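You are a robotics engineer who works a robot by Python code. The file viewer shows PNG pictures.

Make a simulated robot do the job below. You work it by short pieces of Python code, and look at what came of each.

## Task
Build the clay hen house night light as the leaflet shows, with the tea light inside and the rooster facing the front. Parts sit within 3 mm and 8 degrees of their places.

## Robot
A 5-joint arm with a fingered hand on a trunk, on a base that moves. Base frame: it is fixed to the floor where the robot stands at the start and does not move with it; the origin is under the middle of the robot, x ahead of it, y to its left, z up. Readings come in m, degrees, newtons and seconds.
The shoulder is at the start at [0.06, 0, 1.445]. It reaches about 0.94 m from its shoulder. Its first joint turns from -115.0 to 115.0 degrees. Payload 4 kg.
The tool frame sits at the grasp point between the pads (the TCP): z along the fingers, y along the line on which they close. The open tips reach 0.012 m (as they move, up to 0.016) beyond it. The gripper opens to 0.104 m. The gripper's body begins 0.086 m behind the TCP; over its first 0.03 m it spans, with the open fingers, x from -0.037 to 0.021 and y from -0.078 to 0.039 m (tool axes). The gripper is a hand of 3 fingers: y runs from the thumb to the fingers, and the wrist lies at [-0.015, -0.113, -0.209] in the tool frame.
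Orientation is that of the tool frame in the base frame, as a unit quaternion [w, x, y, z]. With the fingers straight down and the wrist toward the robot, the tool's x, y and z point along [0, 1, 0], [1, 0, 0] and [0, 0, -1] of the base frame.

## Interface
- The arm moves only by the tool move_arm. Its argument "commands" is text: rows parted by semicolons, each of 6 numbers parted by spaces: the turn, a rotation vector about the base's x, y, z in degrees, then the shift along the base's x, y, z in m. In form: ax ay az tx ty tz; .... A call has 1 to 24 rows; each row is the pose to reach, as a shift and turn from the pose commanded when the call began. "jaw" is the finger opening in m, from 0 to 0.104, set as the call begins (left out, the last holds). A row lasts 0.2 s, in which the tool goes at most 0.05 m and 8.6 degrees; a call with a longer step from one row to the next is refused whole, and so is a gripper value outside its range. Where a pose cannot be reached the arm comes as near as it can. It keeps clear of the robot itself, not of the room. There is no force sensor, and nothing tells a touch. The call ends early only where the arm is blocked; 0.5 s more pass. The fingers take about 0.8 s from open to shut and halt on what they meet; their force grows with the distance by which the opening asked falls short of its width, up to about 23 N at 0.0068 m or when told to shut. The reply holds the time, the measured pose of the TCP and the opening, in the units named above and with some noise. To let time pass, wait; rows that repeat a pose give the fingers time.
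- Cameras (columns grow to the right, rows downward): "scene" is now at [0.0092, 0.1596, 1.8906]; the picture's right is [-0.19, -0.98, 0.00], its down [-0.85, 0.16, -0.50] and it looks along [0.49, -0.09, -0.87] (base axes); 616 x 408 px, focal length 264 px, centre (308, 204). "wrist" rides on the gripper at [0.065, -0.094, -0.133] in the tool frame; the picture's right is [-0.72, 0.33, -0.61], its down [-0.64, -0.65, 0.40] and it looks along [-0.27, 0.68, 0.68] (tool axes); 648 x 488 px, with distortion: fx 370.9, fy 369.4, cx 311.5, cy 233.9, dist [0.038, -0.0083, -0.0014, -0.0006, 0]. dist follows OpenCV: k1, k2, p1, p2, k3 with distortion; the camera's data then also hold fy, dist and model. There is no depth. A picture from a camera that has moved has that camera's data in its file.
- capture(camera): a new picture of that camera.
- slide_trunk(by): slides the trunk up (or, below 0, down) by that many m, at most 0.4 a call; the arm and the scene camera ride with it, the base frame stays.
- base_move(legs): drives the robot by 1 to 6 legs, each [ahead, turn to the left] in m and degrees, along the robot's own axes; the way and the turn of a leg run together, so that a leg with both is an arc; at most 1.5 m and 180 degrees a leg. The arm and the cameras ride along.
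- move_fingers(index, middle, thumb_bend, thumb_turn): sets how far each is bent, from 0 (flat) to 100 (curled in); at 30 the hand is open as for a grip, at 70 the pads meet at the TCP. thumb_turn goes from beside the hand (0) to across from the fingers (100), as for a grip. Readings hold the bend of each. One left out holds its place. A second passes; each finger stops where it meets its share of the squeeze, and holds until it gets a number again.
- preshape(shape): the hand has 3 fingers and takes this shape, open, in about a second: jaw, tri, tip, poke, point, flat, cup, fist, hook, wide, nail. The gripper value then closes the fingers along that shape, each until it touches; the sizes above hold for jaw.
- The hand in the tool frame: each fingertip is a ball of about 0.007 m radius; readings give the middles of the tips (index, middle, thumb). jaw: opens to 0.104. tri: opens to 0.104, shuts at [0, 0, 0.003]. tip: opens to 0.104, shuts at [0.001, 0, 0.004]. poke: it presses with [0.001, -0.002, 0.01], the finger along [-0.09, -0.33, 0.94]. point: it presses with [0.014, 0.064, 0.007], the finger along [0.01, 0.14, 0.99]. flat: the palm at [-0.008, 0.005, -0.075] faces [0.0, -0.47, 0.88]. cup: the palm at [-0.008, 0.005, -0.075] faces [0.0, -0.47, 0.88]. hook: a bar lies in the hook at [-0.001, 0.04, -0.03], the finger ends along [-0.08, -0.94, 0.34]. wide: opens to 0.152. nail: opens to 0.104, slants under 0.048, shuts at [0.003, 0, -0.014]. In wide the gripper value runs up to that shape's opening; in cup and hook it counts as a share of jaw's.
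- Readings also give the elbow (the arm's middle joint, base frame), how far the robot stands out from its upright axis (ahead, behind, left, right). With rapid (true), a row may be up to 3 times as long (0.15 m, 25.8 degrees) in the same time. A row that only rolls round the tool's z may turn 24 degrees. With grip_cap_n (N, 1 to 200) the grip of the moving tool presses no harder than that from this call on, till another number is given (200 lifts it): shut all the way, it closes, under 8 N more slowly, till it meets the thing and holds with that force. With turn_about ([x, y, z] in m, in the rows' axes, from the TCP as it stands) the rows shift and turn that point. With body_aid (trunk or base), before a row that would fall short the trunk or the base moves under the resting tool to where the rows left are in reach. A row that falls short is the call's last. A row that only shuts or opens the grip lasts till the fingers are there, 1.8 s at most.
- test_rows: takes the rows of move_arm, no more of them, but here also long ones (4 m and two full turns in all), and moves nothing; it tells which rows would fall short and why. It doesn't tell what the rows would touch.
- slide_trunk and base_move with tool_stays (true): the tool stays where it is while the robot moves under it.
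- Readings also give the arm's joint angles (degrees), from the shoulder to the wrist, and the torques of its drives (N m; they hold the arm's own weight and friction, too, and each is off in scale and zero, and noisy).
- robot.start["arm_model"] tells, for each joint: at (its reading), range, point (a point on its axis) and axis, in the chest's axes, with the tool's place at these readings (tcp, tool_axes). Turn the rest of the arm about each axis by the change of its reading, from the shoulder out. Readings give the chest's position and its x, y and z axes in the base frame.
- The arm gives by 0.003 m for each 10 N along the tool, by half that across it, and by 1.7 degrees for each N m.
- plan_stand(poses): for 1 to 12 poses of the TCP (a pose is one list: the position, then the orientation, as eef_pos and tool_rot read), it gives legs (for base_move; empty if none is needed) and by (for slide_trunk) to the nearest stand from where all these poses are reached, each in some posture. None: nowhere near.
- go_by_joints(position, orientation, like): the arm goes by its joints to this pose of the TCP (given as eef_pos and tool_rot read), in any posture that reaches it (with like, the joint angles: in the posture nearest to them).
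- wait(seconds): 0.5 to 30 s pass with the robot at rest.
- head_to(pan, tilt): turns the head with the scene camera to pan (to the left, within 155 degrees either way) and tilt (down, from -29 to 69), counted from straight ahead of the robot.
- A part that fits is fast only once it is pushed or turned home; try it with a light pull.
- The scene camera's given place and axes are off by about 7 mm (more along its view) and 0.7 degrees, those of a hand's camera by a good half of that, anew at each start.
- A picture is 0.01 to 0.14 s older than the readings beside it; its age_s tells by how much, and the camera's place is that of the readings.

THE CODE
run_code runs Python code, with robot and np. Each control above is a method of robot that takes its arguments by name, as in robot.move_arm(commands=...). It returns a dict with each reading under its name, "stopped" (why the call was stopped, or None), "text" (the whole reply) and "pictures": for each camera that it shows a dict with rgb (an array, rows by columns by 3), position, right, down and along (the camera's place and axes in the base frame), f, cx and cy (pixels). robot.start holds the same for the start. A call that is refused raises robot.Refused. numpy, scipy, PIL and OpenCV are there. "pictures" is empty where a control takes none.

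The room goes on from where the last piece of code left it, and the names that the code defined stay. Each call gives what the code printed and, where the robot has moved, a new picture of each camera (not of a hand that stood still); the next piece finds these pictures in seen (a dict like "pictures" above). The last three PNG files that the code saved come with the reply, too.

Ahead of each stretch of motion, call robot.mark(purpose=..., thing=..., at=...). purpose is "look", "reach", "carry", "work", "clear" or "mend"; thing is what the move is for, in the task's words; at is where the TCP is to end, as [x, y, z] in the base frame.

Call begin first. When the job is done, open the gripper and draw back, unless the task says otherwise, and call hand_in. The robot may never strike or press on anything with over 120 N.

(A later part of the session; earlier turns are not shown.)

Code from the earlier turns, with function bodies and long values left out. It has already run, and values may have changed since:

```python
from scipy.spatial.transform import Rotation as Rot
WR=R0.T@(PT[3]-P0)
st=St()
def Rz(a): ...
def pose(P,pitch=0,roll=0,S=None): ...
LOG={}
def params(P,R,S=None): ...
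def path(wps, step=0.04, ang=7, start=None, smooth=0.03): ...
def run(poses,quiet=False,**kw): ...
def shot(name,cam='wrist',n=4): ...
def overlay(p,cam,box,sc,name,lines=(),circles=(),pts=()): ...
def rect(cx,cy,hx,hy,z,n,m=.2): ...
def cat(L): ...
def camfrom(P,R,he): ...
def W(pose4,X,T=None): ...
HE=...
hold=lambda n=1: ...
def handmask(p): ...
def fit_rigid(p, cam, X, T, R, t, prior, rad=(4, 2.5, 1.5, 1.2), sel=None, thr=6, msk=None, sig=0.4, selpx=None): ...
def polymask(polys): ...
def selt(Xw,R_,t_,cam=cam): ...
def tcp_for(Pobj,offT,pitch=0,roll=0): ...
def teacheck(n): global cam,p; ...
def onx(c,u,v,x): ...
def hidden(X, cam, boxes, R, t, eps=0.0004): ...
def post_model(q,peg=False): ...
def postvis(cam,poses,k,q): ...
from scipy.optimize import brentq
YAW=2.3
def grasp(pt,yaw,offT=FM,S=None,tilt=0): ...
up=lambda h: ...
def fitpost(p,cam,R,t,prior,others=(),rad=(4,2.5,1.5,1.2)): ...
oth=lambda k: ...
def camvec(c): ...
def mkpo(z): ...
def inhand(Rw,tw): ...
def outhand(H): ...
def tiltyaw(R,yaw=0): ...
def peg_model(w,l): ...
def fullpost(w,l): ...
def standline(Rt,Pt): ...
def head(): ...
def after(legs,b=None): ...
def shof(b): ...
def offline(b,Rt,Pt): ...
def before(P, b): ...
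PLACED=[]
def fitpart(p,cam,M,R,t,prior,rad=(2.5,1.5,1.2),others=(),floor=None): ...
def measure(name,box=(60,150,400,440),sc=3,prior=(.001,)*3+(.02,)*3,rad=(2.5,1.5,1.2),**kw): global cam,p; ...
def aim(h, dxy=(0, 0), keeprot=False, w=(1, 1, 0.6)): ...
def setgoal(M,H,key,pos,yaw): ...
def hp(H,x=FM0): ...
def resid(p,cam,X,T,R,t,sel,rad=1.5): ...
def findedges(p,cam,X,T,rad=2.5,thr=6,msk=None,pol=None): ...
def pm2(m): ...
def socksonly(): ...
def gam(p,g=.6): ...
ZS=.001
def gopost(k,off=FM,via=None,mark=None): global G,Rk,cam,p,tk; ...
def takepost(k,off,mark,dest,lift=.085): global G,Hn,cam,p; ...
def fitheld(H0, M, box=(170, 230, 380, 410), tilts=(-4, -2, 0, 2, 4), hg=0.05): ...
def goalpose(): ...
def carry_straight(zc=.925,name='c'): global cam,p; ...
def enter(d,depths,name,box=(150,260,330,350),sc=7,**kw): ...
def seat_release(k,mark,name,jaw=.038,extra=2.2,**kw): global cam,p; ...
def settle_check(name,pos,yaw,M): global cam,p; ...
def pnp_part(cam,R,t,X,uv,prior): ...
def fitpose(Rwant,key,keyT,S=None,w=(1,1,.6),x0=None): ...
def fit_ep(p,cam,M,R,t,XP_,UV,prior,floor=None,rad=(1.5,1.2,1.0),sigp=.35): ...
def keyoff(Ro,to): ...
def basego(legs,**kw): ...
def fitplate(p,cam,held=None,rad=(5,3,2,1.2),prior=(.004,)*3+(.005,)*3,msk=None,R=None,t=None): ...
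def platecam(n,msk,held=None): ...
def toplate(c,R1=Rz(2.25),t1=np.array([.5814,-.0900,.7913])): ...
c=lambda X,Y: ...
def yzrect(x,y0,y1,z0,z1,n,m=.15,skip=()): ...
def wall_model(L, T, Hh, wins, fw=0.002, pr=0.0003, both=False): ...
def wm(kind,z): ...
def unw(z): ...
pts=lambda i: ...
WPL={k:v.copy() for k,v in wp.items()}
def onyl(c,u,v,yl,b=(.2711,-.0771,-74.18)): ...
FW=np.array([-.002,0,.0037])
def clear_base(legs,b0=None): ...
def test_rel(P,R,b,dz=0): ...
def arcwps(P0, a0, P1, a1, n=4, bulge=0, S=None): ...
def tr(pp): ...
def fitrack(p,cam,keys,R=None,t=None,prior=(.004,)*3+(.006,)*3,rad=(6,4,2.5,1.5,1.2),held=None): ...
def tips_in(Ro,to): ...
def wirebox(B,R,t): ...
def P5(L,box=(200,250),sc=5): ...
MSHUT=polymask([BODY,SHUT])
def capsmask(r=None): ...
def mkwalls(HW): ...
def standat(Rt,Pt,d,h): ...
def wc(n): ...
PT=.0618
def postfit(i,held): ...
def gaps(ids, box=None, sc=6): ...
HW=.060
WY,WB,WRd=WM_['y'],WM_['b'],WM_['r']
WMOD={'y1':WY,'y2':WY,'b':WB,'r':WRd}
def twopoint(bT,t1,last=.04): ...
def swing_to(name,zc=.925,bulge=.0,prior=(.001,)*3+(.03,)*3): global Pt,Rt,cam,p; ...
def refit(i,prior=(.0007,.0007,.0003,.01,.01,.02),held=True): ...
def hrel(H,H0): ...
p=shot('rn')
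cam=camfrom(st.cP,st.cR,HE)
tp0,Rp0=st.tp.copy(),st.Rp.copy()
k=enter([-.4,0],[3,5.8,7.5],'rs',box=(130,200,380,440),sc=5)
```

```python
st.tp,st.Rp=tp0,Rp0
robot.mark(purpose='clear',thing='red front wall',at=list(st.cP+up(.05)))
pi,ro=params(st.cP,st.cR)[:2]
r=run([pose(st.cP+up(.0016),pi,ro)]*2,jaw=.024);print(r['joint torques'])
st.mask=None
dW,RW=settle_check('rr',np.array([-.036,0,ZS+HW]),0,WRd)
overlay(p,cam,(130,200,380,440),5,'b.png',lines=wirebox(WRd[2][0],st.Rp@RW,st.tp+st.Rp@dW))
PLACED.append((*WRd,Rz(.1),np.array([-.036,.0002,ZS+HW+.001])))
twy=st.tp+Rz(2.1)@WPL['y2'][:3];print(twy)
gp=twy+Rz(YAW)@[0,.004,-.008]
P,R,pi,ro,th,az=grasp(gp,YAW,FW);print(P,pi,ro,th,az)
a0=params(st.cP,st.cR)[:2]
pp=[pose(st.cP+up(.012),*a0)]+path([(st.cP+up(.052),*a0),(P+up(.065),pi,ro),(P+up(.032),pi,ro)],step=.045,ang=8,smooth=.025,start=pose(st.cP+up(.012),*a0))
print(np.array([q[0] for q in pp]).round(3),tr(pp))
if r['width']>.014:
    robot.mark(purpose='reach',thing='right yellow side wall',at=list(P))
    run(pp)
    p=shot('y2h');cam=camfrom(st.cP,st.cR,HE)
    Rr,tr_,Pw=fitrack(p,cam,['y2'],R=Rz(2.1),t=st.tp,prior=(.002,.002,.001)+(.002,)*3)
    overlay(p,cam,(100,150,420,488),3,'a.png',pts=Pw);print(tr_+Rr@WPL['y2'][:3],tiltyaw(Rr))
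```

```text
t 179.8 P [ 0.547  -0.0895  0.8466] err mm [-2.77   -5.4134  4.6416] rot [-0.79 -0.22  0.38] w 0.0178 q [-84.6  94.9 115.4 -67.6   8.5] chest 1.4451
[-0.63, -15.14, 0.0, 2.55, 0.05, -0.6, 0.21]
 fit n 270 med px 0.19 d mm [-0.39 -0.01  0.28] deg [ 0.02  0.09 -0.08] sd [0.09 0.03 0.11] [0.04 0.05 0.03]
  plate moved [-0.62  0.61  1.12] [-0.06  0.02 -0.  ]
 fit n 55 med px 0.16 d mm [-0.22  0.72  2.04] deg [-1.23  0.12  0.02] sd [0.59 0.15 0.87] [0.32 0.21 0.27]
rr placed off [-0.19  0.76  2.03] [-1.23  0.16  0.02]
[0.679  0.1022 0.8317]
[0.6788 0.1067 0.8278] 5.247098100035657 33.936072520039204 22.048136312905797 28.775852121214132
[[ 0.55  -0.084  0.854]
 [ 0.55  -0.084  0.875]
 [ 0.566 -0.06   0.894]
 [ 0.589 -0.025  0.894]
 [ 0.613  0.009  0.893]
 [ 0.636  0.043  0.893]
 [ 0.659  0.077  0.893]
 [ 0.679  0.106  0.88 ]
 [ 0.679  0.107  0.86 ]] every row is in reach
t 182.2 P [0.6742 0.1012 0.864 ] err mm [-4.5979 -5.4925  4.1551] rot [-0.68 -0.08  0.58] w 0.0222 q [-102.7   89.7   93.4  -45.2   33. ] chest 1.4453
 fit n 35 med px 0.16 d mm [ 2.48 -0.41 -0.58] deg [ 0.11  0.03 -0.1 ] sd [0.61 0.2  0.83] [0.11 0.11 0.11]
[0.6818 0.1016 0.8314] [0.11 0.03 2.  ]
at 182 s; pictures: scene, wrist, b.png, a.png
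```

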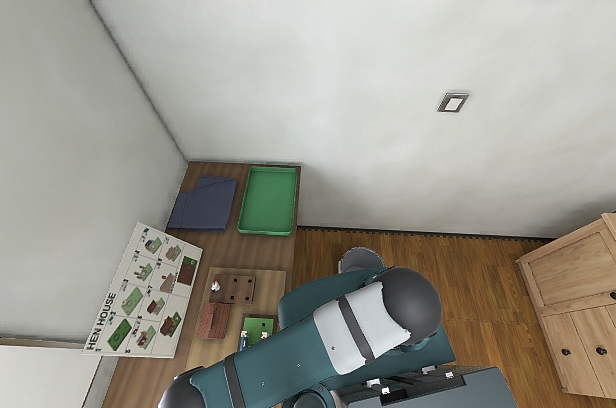

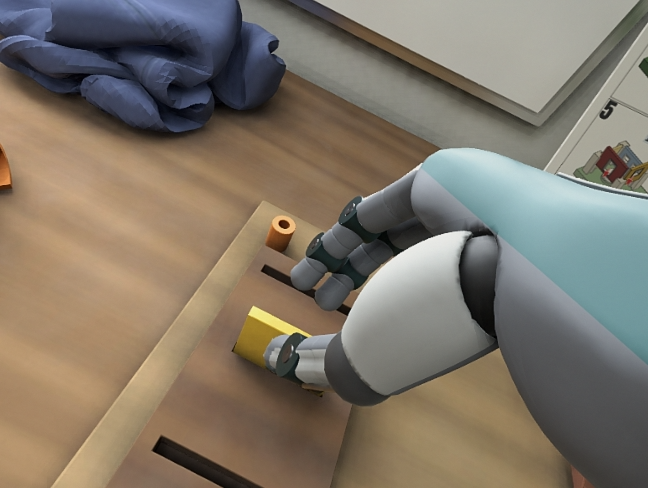

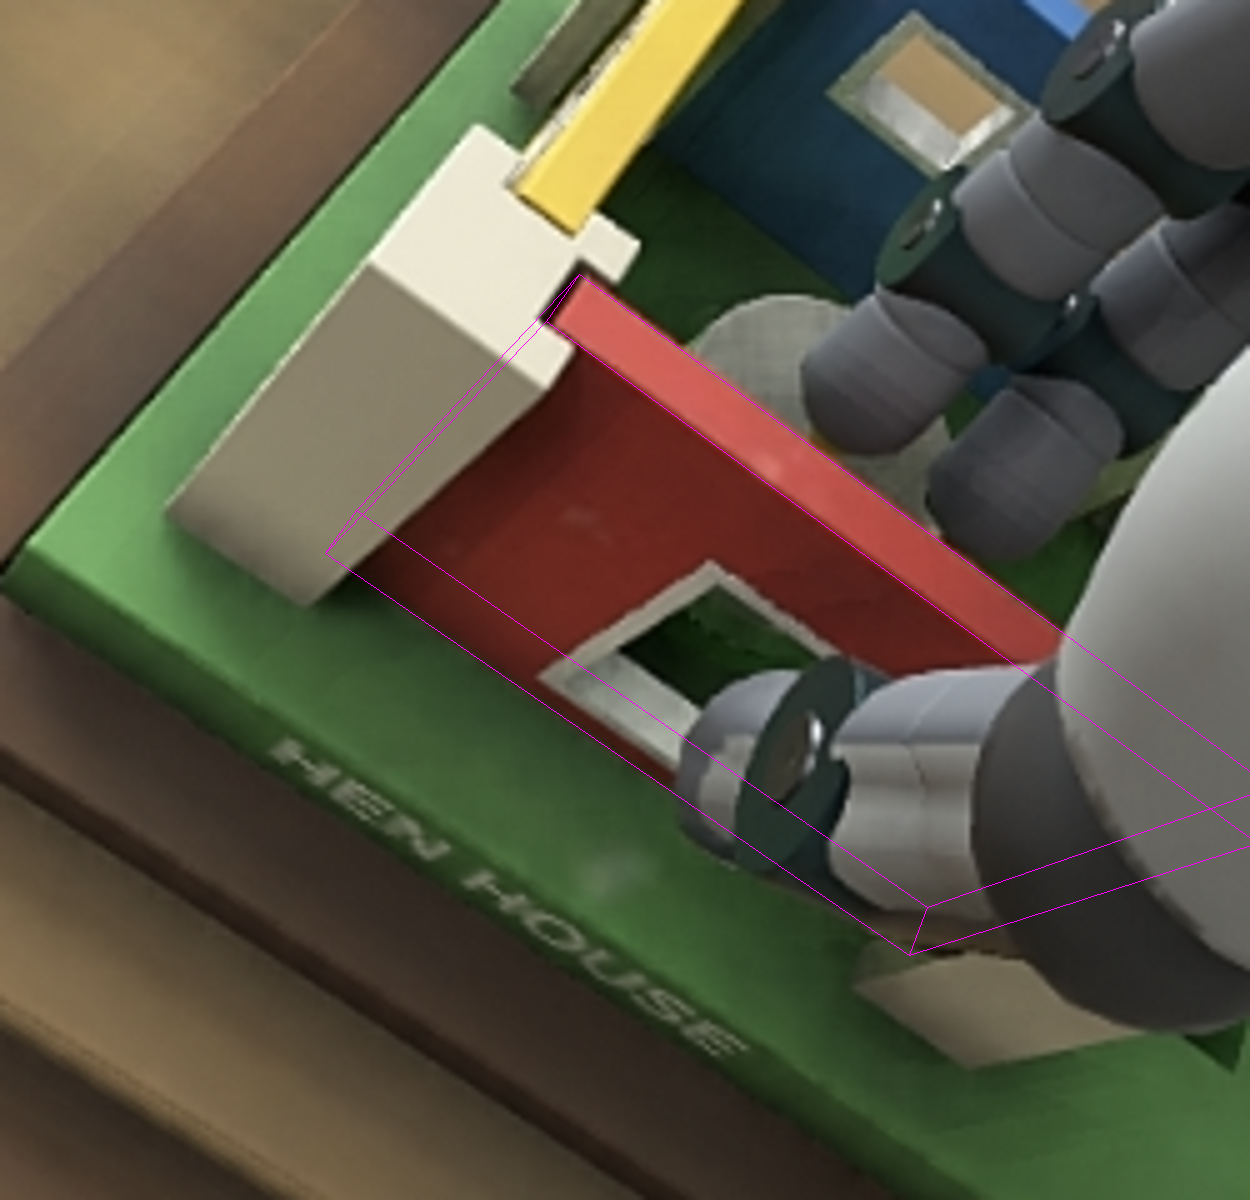

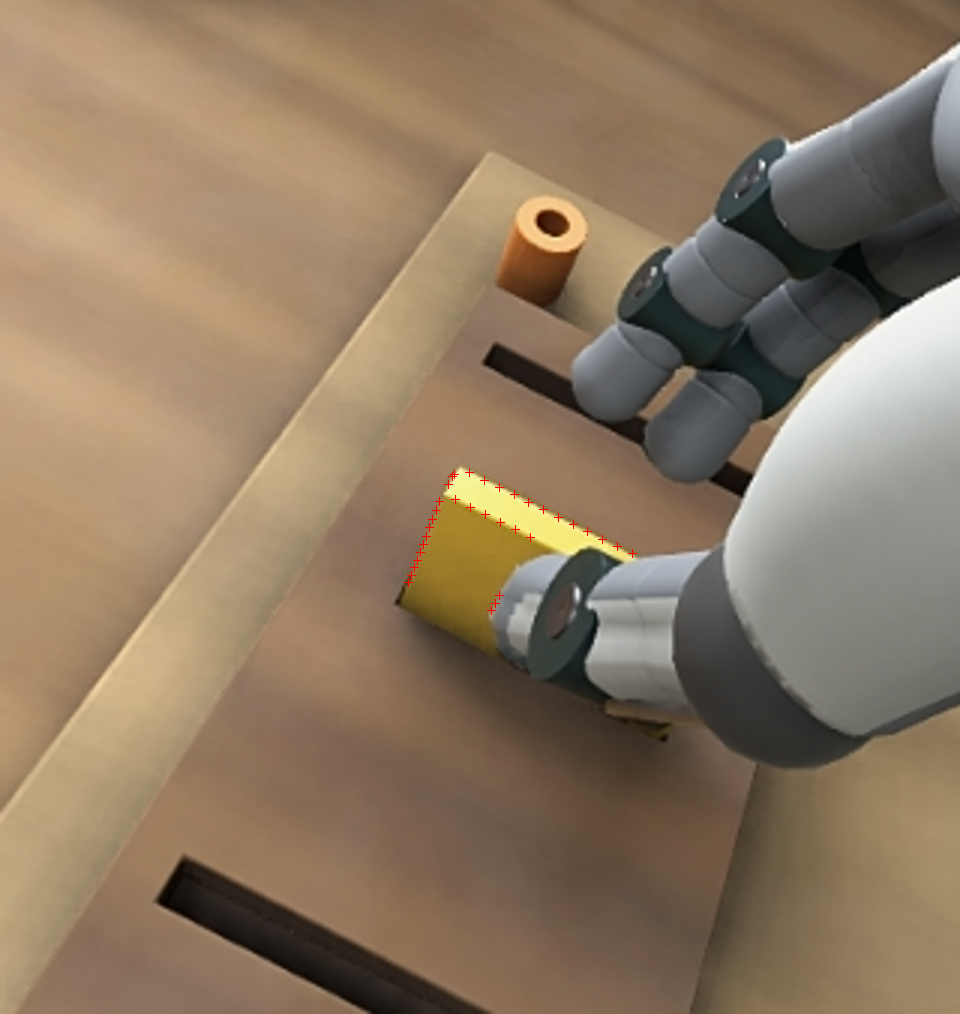

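```python
def fitrack2(p,cam,keys,slots,R,t,prior=(.003,)*3+(.006,)*3,rad=(4,2.5,1.5,1.2),held=None):
    X=[];T=[];B=[]
    for k_ in keys:
        x,tt=W(WPL[k_],*WMOD[k_][:2]);m=x[:,2]>-.003;X.append(x[m]);T.append(tt[m])
        lo,hi=WMOD[k_][2][0];B.append((np.array(lo)+WPL[k_][:3],np.array(hi)+WPL[k_][:3]))
    for k_ in slots:
        x,tt=cat(rect(WPL[k_][0],.1834,.00355,.0307 if k_[0]=='y' else .0407,WPL[k_][2]-.0489,8,.1));X.append(x);T.append(tt)
    X=np.vstack(X);T=np.vstack(T)
    def sel(Xw,R_,t_):
        ok=~hidden(Xw,cam,[(lo+.0002,hi-.0002) for lo,hi in B],R_,t_)
        if held is not None: ok&=~hidden(Xw,cam,*held)
        return ok
    return fit_rigid(p,cam,X,T,R,t,prior,rad=rad,sel=sel,msk=capsmask())
Rr,tr_,Pw=fitrack2(p,cam,['y2'],['r','b'],Rr,tr_);print(tr_+Rr@WPL['y2'][:3],tiltyaw(Rr));LOG['y2h']['rack']=(Rr.copy(),tr_.copy())
gp=tr_+Rr@(WPL['y2'][:3]+[0,.003,-.0083])
P,R,pi,ro,th,az=grasp(gp,2.0,FW+[0,-.0012,0]);print(P,pi,ro,th,az)
run([pose(P+up(.02),pi,ro),pose(P+up(.005),pi,ro),pose(P,pi,ro)])
p=shot('y2g');cam=camfrom(st.cP,st.cR,HE)
Rr,tr_,Pw=fitrack2(p,cam,['y2'],['r','b'],Rr,tr_);LOG['y2g']['rack']=(Rr.copy(),tr_.copy())
Rw,tw=Rr@Rz(np.degrees(WPL['y2'][3])),tr_+Rr@WPL['y2'][:3]
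print(tips_in(Rw,tw),tiltyaw(Rw));overlay(p,cam,(100,150,420,488),3,'a.png',pts=Pw)
```

```text
fit n 69 med px 0.11 d mm [-1.63  0.87 -1.27] deg [ 0.67  0.52 -0.32] sd [0.24 0.1  0.52] [0.11 0.09 0.06]
[0.6816 0.1014 0.8314] [0.79 0.54 1.69]
[0.6826 0.105  0.8273] 5.214956125791531 33.839907650736954 21.97595005406604 28.404648658772505
t 183.2 P [0.6781 0.0985 0.8309] err mm [-4.5301 -6.497   3.567 ] rot [-0.61 -0.14  0.37] w 0.0222 q [-102.1   95.3   86.5  -43.9   32.9] chest 1.4452
 fit n 93 med px 0.14 d mm [-0.51  0.43  0.  ] deg [0.04 0.01 0.26] sd [0.22 0.08 0.42] [0.1  0.11 0.05]
[[ 21.8   9.9  -5.6]
 [ 21.1  -6.4 -11.9]
 [-17.4   3.3  -6.9]] [0.83 0.55 1.91]
at 183 s; pictures: scene, wrist, a.png
```

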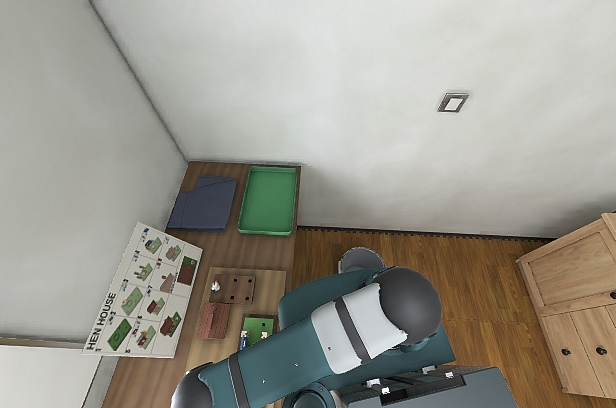

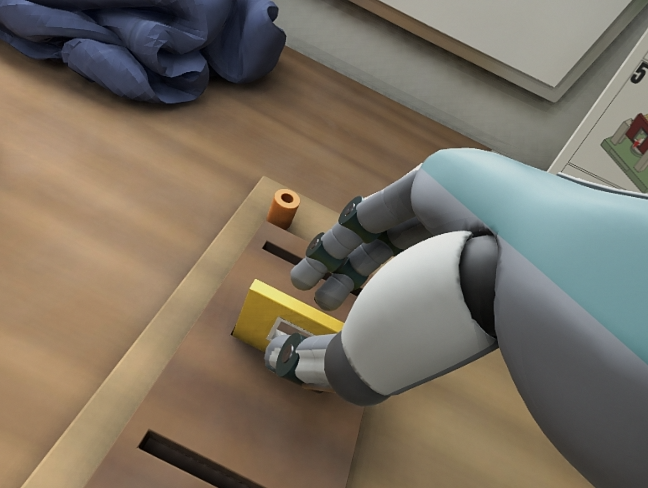

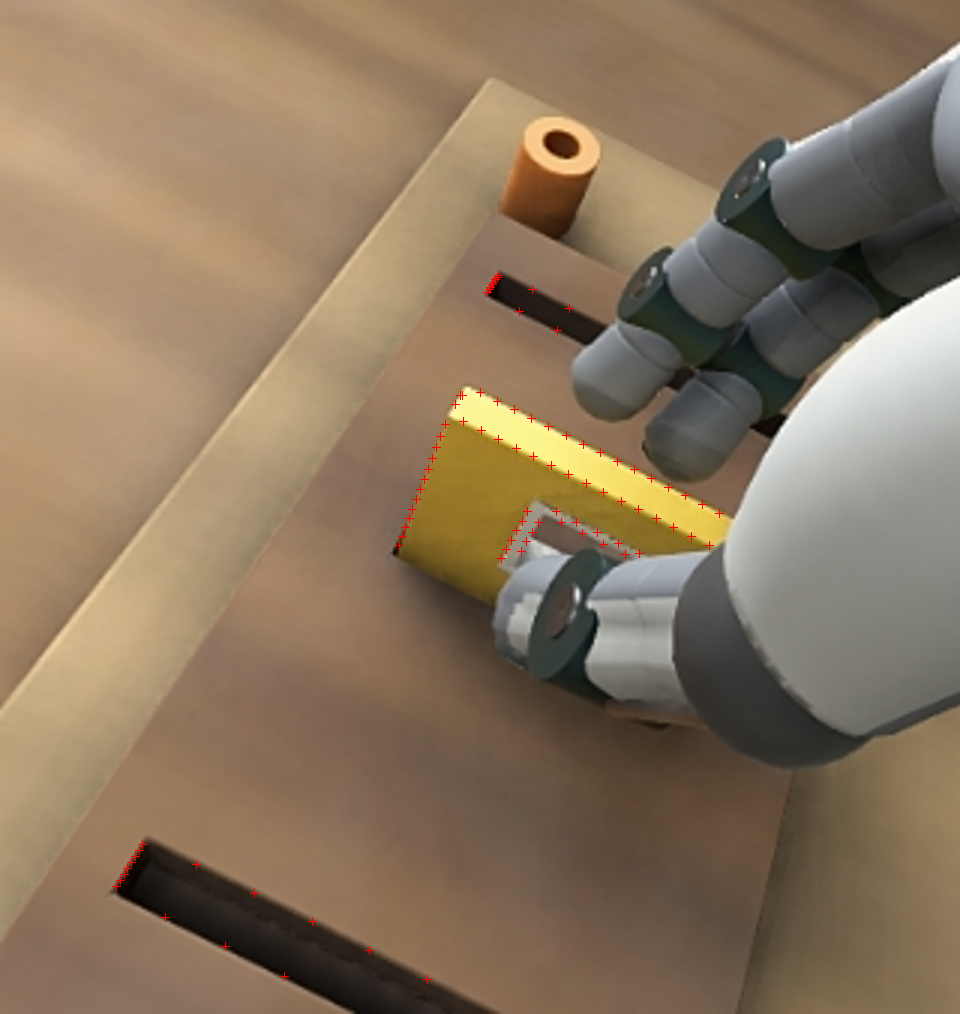

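```python
r=run([pose(st.cP+[-.0006,0,0],pi,ro)]*4,jaw=0);print(r['fingertips'],r['joint torques'])
st.mask=MSHUT
p=shot('y2c');cam=camfrom(st.cP,st.cR,HE)
Rr,tr_,Pw=fitrack2(p,cam,['y2'],['r','b'],Rr,tr_)
Rw,tw,Pw2=fitpart(p,cam,WY,Rr@Rz(np.degrees(WPL['y2'][3])),tr_+Rr@WPL['y2'][:3],(.001,.001,.0003)+(.02,)*3,floor=tr_[2]-.003)
print(tips_in(Rw,tw),tiltyaw(Rw));H0=inhand(Rw,tw)
if r['width']<.004:
    robot.mark(purpose='carry',thing='right yellow side wall',at=list(st.tp0+st.Rp0@[0,-.046,.057]))
    P0=st.cP.copy()
    r=run([pose(P0+up(h),pi,ro) for h in(.005,.014,.03,.06,.085,.096)]);print(r['fingertips'],r['joint torques'])
    p=shot('y2l');cam=camfrom(st.cP,st.cR,HE)
    Ro,to,P2=fitpart(p,cam,WY,*outhand(H0),(.001,.001,.0004)+(.03,)*3,rad=(6,4,2.5,1.5,1.2));print(tips_in(Ro,to).ravel(),tiltyaw(Ro))
    overlay(p,cam,(190,240,400,430),5,'a.png',pts=P2)
```

```text
t 184.9 P [0.6782 0.0986 0.8312] err mm [-3.8301 -6.397   3.867 ] rot [-0.61 -0.14  0.34] w 0.0 q [-102.1   95.3   86.5  -43.9   33. ] chest 1.4452
[[0.007, 0.0061, 0.0046], [-0.0121, 0.0075, 0.0038], [0.0005, -0.0088, 0.0025]] [-0.05, -17.78, 0.08, -1.0, 0.07, -0.61, 0.11]
 fit n 71 med px 0.19 d mm [-0.5   0.2  -1.79] deg [-0.14 -0.61 -0.01] sd [0.19 0.09 0.47] [0.11 0.1  0.05]
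 fit n 38 med px 0.14 d mm [ 0.09 -0.03  0.28] deg [0.01 0.34 0.95] sd [0.22 0.1  0.28] [0.21 0.5  0.43]
[[  9.   10.4  -5. ]
 [ 10.2  -7.7 -11.2]
 [ -6.    3.8  -5.5]] [0.7  0.3  2.85]
t 186.7 P [0.6775 0.0987 0.9258] err mm [-4.5301 -6.297   2.467 ] rot [-0.61 -0.14  0.33] w 0.0 q [-102.2   79.2  103.8  -45.    33. ] chest 1.4452
[[0.0059, 0.0059, 0.0036], [-0.011, 0.0079, 0.0032], [-0.0011, -0.0093, 0.0029]] [-0.91, -18.09, -0.03, -1.48, 0.03, -0.69, 0.15]
 fit n 59 med px 0.19 d mm [ 0.61 -0.17 -0.02] deg [-0.66  0.06  4.45] sd [0.2  0.09 0.32] [0.15 0.12 0.18]
[  8.9   8.7  -4.3   9.4  -7.3 -10.3  -6.9   3.3  -6.4] [0.03 0.4  7.31]
at 187 s; pictures: scene, wrist, a.png
```

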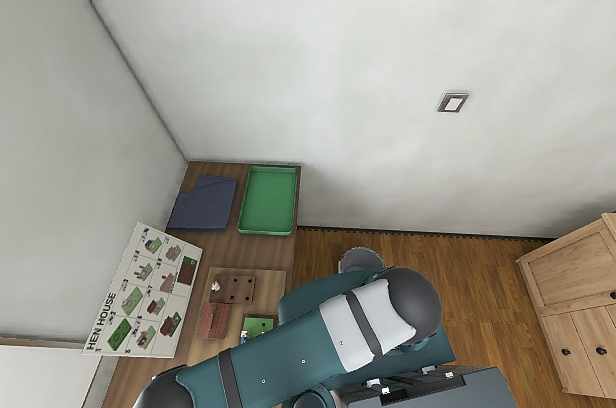

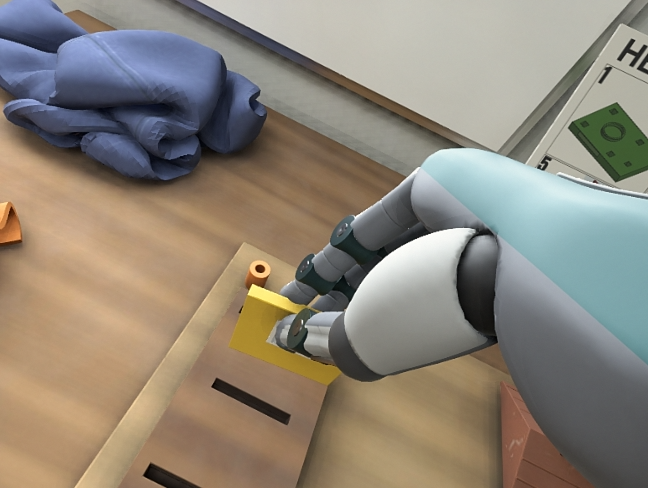

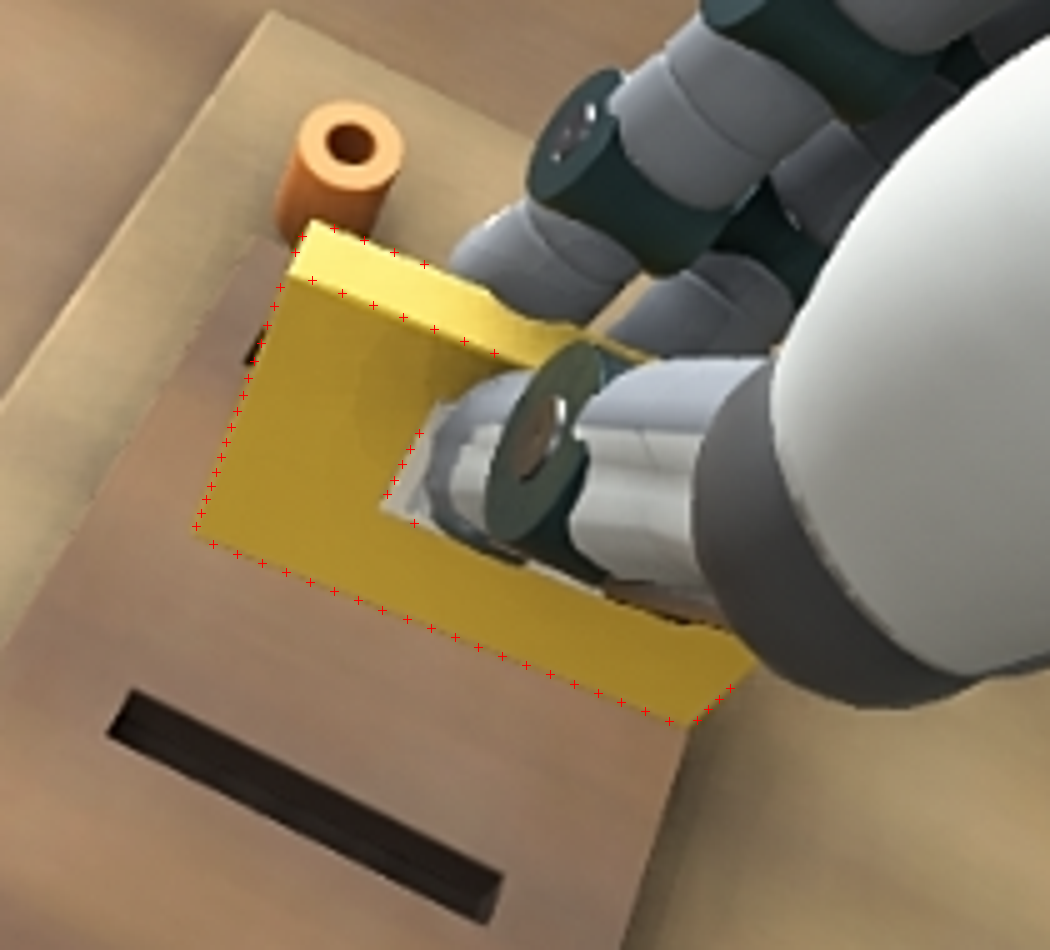

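```python
st.Rp=Rot.from_rotvec(np.radians([.4,-.4,0])).as_matrix()@Rz(2.15);st.tp=np.array([.5835,-.0875,.7872])
setgoal(WY,inhand(Ro,to),[0,0,-HW],[0,-.046,ZS+HW],-90)
Rt,Pt=goalpose();print(standline(Rt,Pt),Pt)
for d_,h_ in((.2,0),(.2,-20),(.22,-10),(.24,0),(.2,-35)):
    bE=standat(Rt,Pt,d_,h_);print('E',bE,shof(bE))
    for t1 in(0,-15,-25):
        L=twopoint(bE,t1,.05);print('  ',np.round(L,3).tolist(),clear_base(L))
```

```text
(array([ 0.5002, -0.0178,  1.0325]), np.float64(-66.35485790030276), np.float64(42.354470354320746)) [ 0.5873 -0.1361  0.8447]
E [0.3599 0.1654 0.    ] [0.4199 0.1654 1.4452]
   [[-0.438, 0.0], [0.264, 73.985], [0.05, 0.0]] [0.373 0.354 0.113]
   [[-0.413, -15.0], [0.212, 88.985], [0.05, 0.0]] [0.365 0.354 0.113]
   [[-0.393, -25.0], [0.174, 98.985], [0.05, 0.0]] [0.348 0.354 0.059]
E [  0.3636   0.186  -20.    ] [0.4199 0.1654 1.4452]
   [[-0.599, 0.0], [0.377, 53.985], [0.05, 0.0]] [0.352 0.354 0.095]
   [[-0.547, -15.0], [0.299, 68.985], [0.05, 0.0]] [0.32  0.354 0.095]
   [[-0.508, -25.0], [0.242, 78.985], [0.05, 0.0]] [0.288 0.354 0.061]
E [  0.3528   0.1942 -10.    ] [0.4119 0.1838 1.4452]
   [[-0.523, 0.0], [0.303, 63.985], [0.05, 0.0]] [0.348 0.354 0.113]
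   [[-0.481, -15.0], [0.234, 78.985], [0.05, 0.0]] [0.336 0.354 0.113]
   [[-0.45, -25.0], [0.185, 88.985], [0.05, 0.0]] [0.314 0.354 0.06 ]
E [0.3439 0.2021 0.    ] [0.4039 0.2021 1.4452]
   [[-0.471, 0.0], [0.255, 73.985], [0.05, 0.0]] [0.343 0.354 0.113]
   [[-0.438, -15.0], [0.193, 88.985], [0.05, 0.0]] [0.343 0.354 0.113]
   [[-0.413, -25.0], [0.148, 98.985], [0.05, 0.0]] [0.336 0.354 0.059]
E [  0.3708   0.1999 -35.    ] [0.4199 0.1654 1.4452]
   [[-0.818, 0.0], [0.564, 38.985], [0.05, 0.0]] [0.314 0.354 0.047]
   [[-0.728, -15.0], [0.449, 53.985], [0.05, 0.0]] [0.305 0.354 0.047]
   [[-0.663, -25.0], [0.367, 63.985], [0.05, 0.0]] [0.266 0.354 0.047]
at 187 s; pictures: none, as the robot has not moved
```

```python
bE=standat(Rt,Pt,.21,12);L=twopoint(bE,-15,.055);print(bE,np.round(L,3).tolist(),clear_base(L))
basego(L[:2])
st.tp0_=st.tp0.copy()
o=swing_to('y2n',zc=.922)
```

```text
[ 0.3572  0.1621 12.    ] [[-0.361, -15.0], [0.179, 100.985], [0.055, 0.0]] [0.377 0.354 0.113]
stopped None True chest [0.3045 0.1492 1.4445] 12.12 sh [0.3632 0.1618 1.4445]
t 193.4 P [0.1288 0.6046 0.9279] err mm [ 5.9014 -5.8241  4.567 ] rot [ 0.04 -0.55  0.33] w 0.0 q [-102.2   79.1  103.8  -45.    33. ] chest 1.4445
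 fit n 57 med px 0.30 d mm [ 0.48 -0.52 -0.88] deg [1.81 0.05 0.55] sd [0.1  0.37 0.62] [0.15 0.21 0.22]
[ 9.2  8.6 -3.9  9.6 -6.9 -9.7 -7.3  4.2 -5.6]
leg 0.052659148154078794 [ 0.356   0.1603 12.1224]
29 every row is in reach
t 200.6 P [ 0.5413 -0.154   0.9235] err mm [ 5.0337 -6.3258  1.5   ] rot [0.27 0.22 0.7 ] w 0.0 q [ 77.8  82.5 123.  -65.9  35.2] chest 1.4446
 fit n 76 med px 0.11 d mm [-0.05  0.16  0.89] deg [-0.59 -1.66  2.06] sd [0.06 0.25 0.46] [0.12 0.1  0.16]
[  8.1   8.4  -5.8   9.4  -7.5 -10.5  -6.7   3.9  -6.3]
 fit n 327 med px 0.22 d mm [0.03 0.16 0.18] deg [-0.07 -0.09  0.  ] sd [0.05 0.05 0.13] [0.06 0.05 0.04]
  plate moved [ 1.52  1.66 -0.04] [-0.02 -0.13 -0.75]
[ 0.578  -0.0835  0.7895] [-0.02 -0.13  1.5 ]
at 201 s; pictures: scene, wrist, a.png
```

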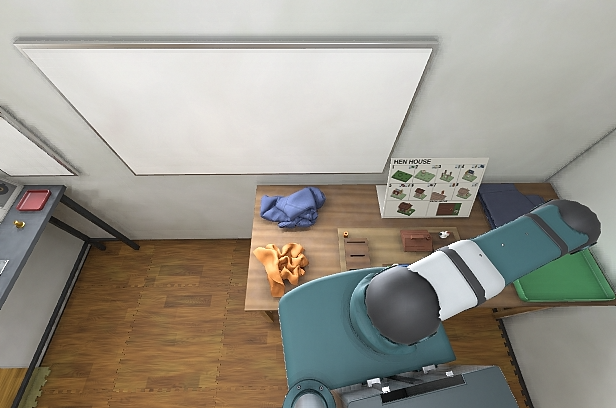

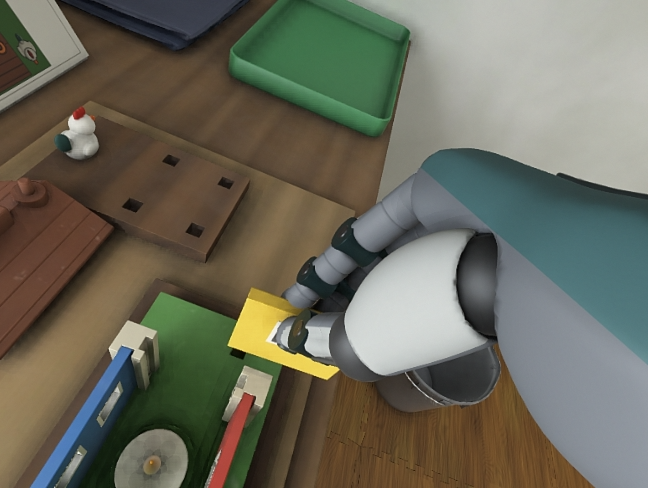

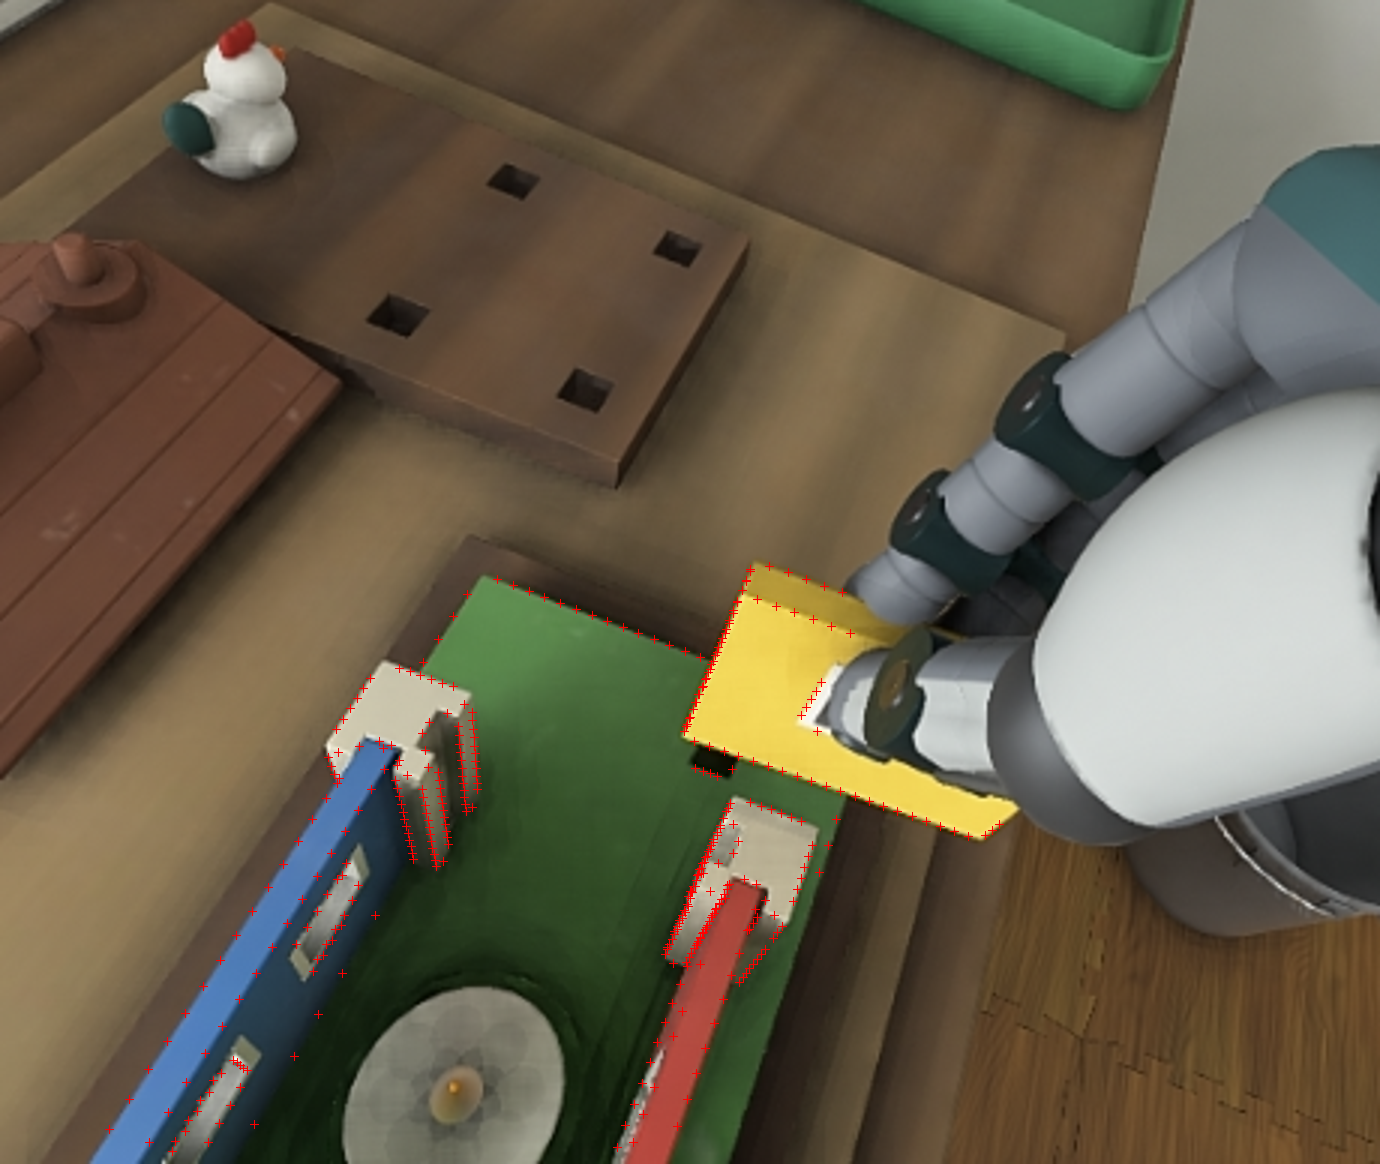

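```python
def resync(n=6):
    P1,R1=pose(st.P,*params(st.P,st.R)[:2]);D=R1@st.cR.T
    st.tp=P1+D@(st.tp-st.cP);st.Rp=D@st.Rp;st.cP,st.cR=P1,R1
    print('resync: off-plane',round(params(st.P,st.R)[2],2),'plate',st.tp,tiltyaw(st.Rp))
st.Rp,st.tp=o;resync()
Rt,Pt=goalpose();print(standline(Rt,Pt));a=brentq(lambda a:offline(after([[a,0]]),Rt,Pt),-.5,.5);b=after([[a,0]]);print('leg',a,b,clear_base([[a,0]]),'d',np.hypot(*(Pt+Rt@WR-shof(b))[:2]))
Ro,to=outhand(st.H);print(tiltyaw(st.Rp.T@Ro,-90))
pi,ro,e,az=params(Pt,Rt,shof(b));Pn=before(np.r_[Pt[:2],.922],b)
print(tr(path([(Pn,pi,ro),(Pn+up(-.08),pi,ro)],step=.03)))
```

```text
resync: off-plane 0.32 plate [ 0.5812 -0.0889  0.7908] [0.16 0.31 2.2 ]
(array([ 0.5121, -0.0232,  1.0437]), np.float64(-70.56910970756276), np.float64(39.5048808138302))
leg 0.07913489660389045 [ 0.3828  0.1645 12.1572] [0.369 0.619 0.111] d 0.21234847526125245
[-0.22 -1.92  2.72]
every row is in reach
at 201 s; pictures: scene, wrist
```

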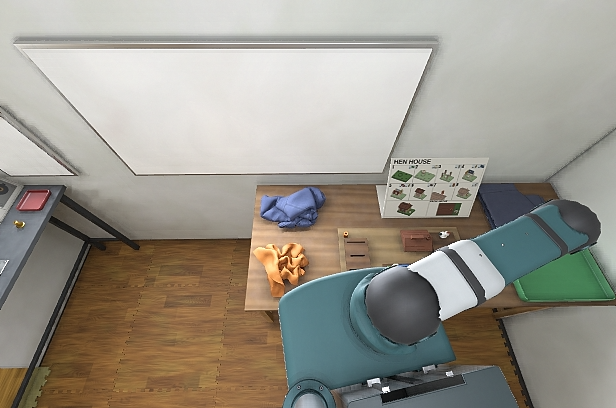

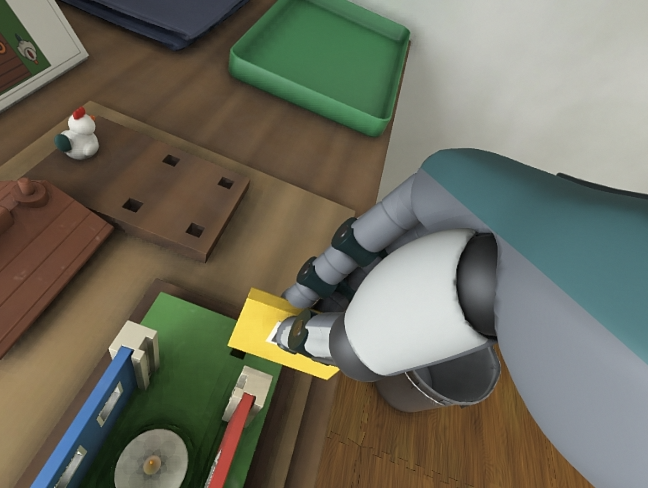

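```python
r=basego([[a,0]]);print(r['text'].split('\n')[0][:200]);print('off line',offline(after([]),Rt,Pt),r['fingertips'],r['bend'])
k=measure('y2a',box=(120,220,420,488),sc=4)
st.tkey=np.array([-.0003,-.0456,ZS])
P,pi,ro=aim(PT+.004,w=(1,1,1))
```

```text
stopped None False chest [0.3835 0.1638 1.4437] 12.02 sh [0.4422 0.1763 1.4436]
t 202.0 P [ 0.6185 -0.1394  0.9238] err mm [-0.189  -0.8456  0.3   ] rot [-0.17 -0.1  -0.27] w 0.0 q [ 78.   82.4 123.  -65.9  35. ] chest 1.4437
time_s: 202.0
off line 0.0004582920311514693 [[0.0052, 0.0043, 0.0043], [-0.011, 0.0079, 0.0032], [-0.0012, -0.0098, 0.003]] [70.0, 69.0, 70.0, 100.0]
 fit n 201 med px 0.20 d mm [-0.06  0.04 -0.08] deg [ 0.08 -0.08  0.08] sd [0.06 0.1  0.17] [0.1  0.06 0.06]
  plate moved [ 1.46 -0.02  0.55] [ 0.03 -0.31  0.15]
 fit n 76 med px 0.10 d mm [-0.04  0.08  0.14] deg [-0.05 -0.02 -0.01] sd [0.06 0.25 0.46] [0.12 0.1  0.16]
y2a key off mm [32.75 -1.83 74.76] turn [-0.29 -1.63  2.42]
 aim [ 0.5873 -0.1379  0.9145] 2.52 32.32 left [-0.07  0.21 -0.15]
at 202 s; pictures: scene, wrist, a.png
```

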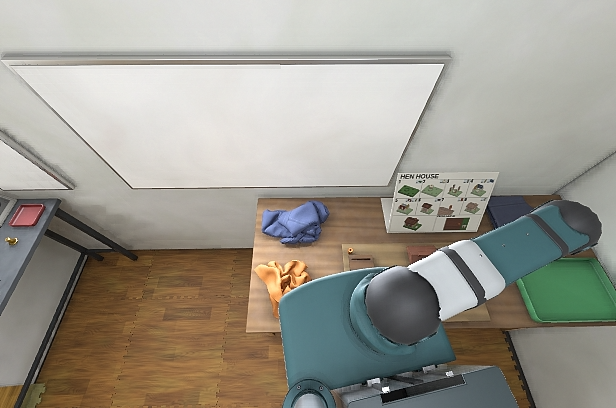

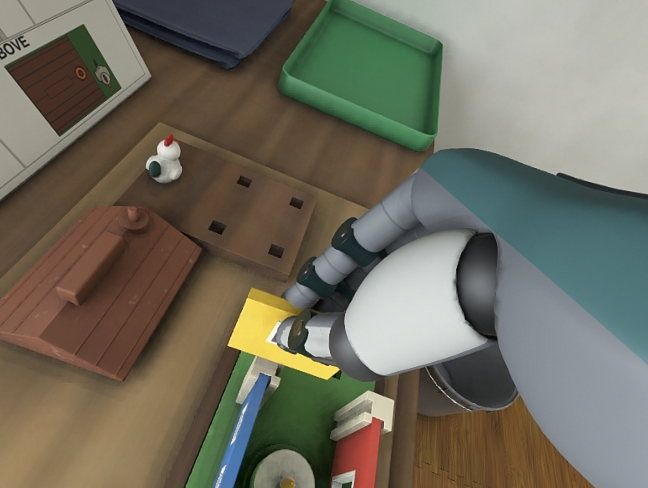

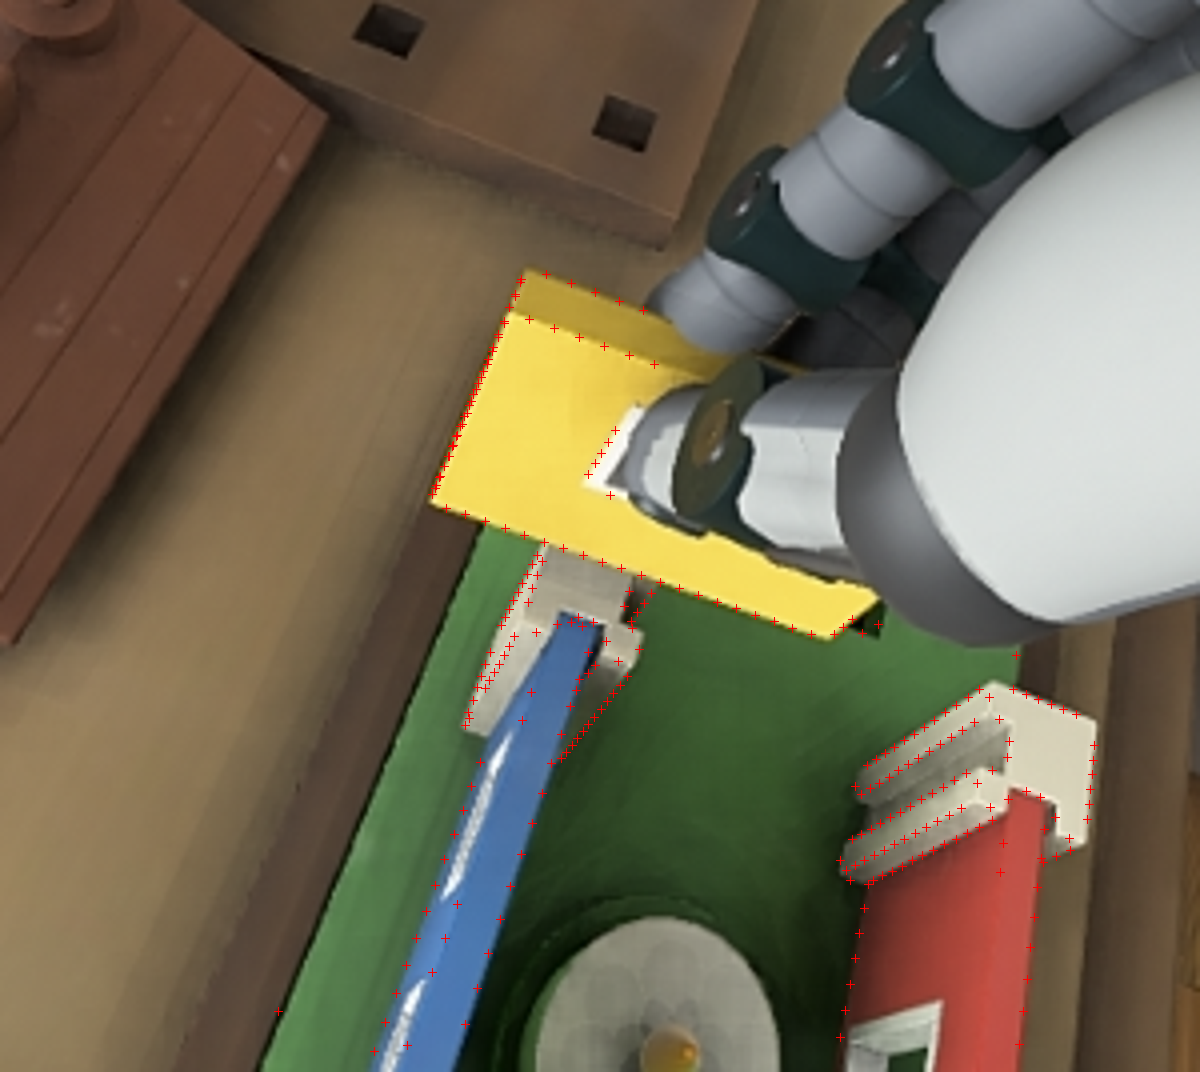

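```python
run(path([(P+up(.007),pi,ro),(P,pi,ro)],step=.014,smooth=.004))
k=measure('y2b',box=(190,260,380,430),sc=6)
d=gaps([1,0],(190,260,380,430))
```

```text
t 203.7 P [ 0.5865 -0.1378  0.9142] err mm [-0.765   0.0942 -0.2641] rot [-0.15 -0.18 -0.1 ] w 0.0 q [ 82.4  84.5 123.1 -67.4  32.6] chest 1.4443
 fit n 266 med px 0.33 d mm [ 0.03  0.03 -0.03] deg [ 0.04 -0.   -0.04] sd [0.05 0.08 0.16] [0.08 0.06 0.04]
  plate moved [-0.35 -0.06  1.36] [ 0.29  0.11 -0.02]
 fit n 75 med px 0.10 d mm [ 0.03 -0.26 -0.31] deg [0.12 0.03 0.19] sd [0.06 0.24 0.45] [0.12 0.1  0.16]
y2b key off mm [ 0.24  0.24 64.36] turn [-0.24  0.14  0.07]
 post 1 n 53 top [ 35.56 -45.93  62.82] yaw [-0.15  0.16 -1.14] groove - wall end (across, along, up) [ 0.62  0.7  -2.46]
 post 0 n 67 top [-36.29 -45.46  62.72] yaw [-0.22  0.07  0.31] groove - wall end (across, along, up) [ 0.02 -1.3  -2.72]
 shift wanted (plate mm) [-0.3  -0.32  0.  ]
at 204 s; pictures: scene, wrist, a.png
```

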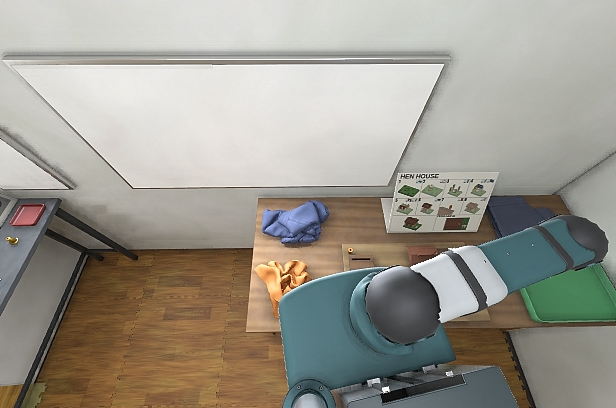

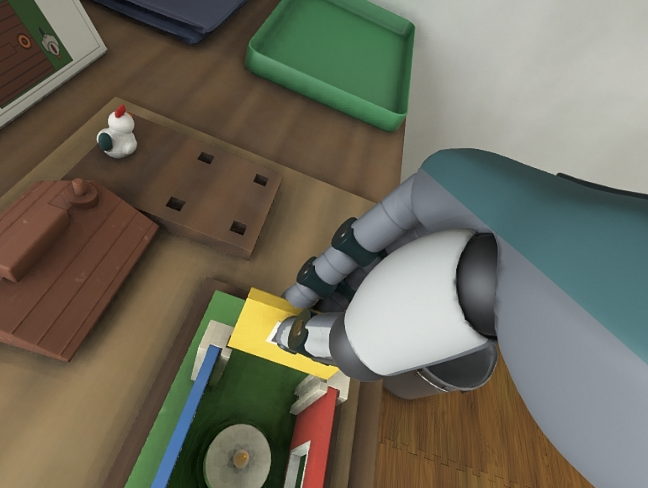

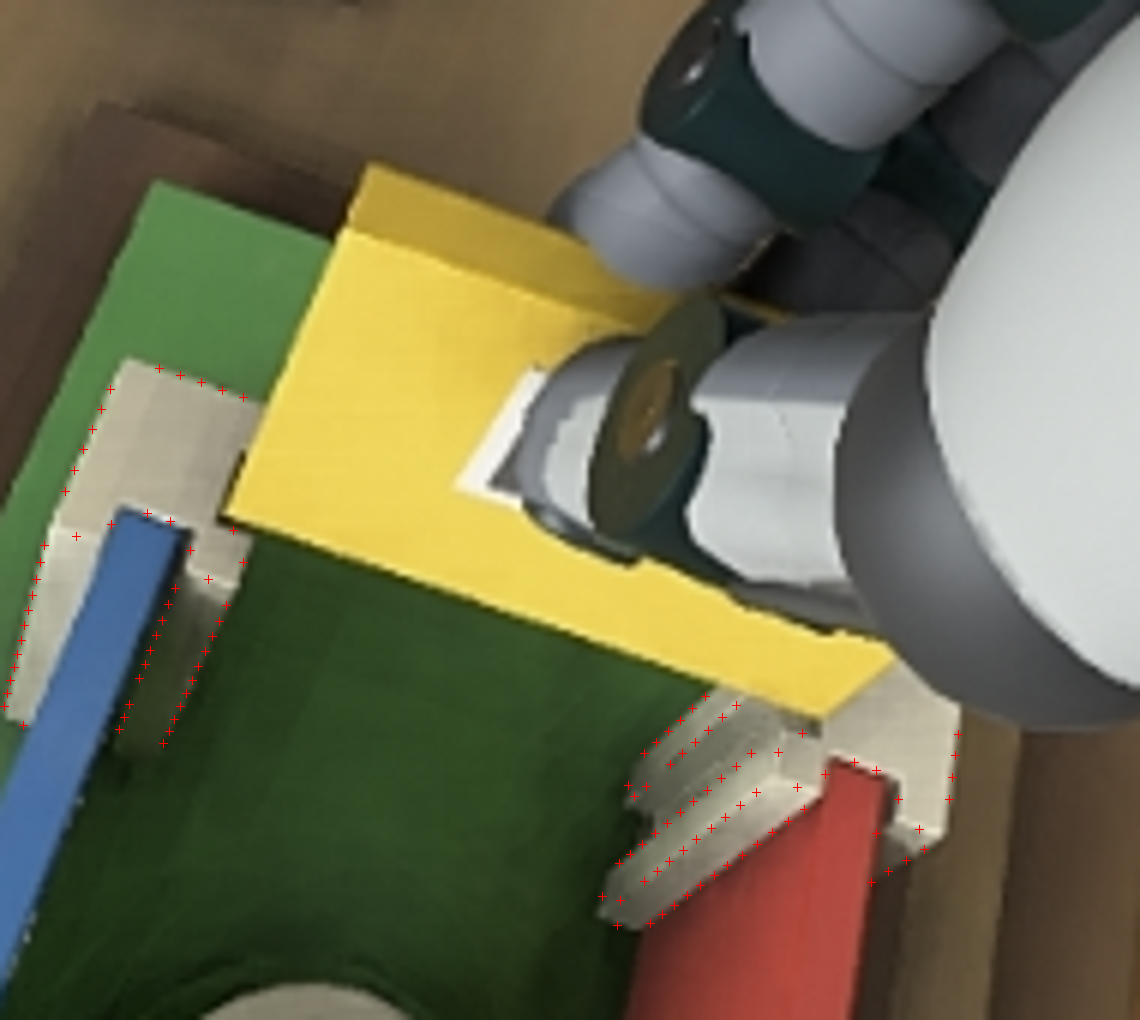

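```python
k=enter([-.3,-.45],[.7,1.3],'y2d',box=(190,260,380,430),sc=6)
d=gaps([1,0],(190,260,380,430))
```

```text
t 204.2 P [ 0.5869 -0.1373  0.9146] err mm [-0.0835  1.0561  1.4391] rot [-0.42 -0.19 -0.07] w 0.0 q [ 82.5  84.5 123.1 -67.5  32.5] chest 1.4443
[0.2, -15.16, -0.05, 2.78, 0.05, -0.78, 0.13] [[0.0052, 0.0043, 0.0043], [-0.011, 0.0079, 0.0032], [-0.0012, -0.0098, 0.003]]
 fit n 280 med px 0.27 d mm [0.02 0.03 0.01] deg [ 0.01 -0.05  0.  ] sd [0.05 0.08 0.15] [0.08 0.05 0.04]
  plate moved [ 1.11 -0.28 -0.99] [ 0.09 -0.29 -0.09]
 fit n 75 med px 0.09 d mm [-0.01 -0.03 -0.06] deg [ 0.01 -0.02 -0.01] sd [0.06 0.24 0.45] [0.12 0.1  0.16]
y2d key off mm [-0.64  0.22 64.05] turn [-0.28  0.32  0.07]
 post 1 n 59 top [ 35.61 -45.86  62.83] yaw [-0.24  0.25 -0.9 ] groove - wall end (across, along, up) [ 0.55  1.64 -2.02]
 post 0 n 67 top [-36.25 -45.5   62.73] yaw [-0.19  0.08  0.56] groove - wall end (across, along, up) [ 0.03 -0.37 -2.5 ]
 shift wanted (plate mm) [ 0.64 -0.29 -0.  ]
at 204 s; pictures: scene, wrist, a.png
```

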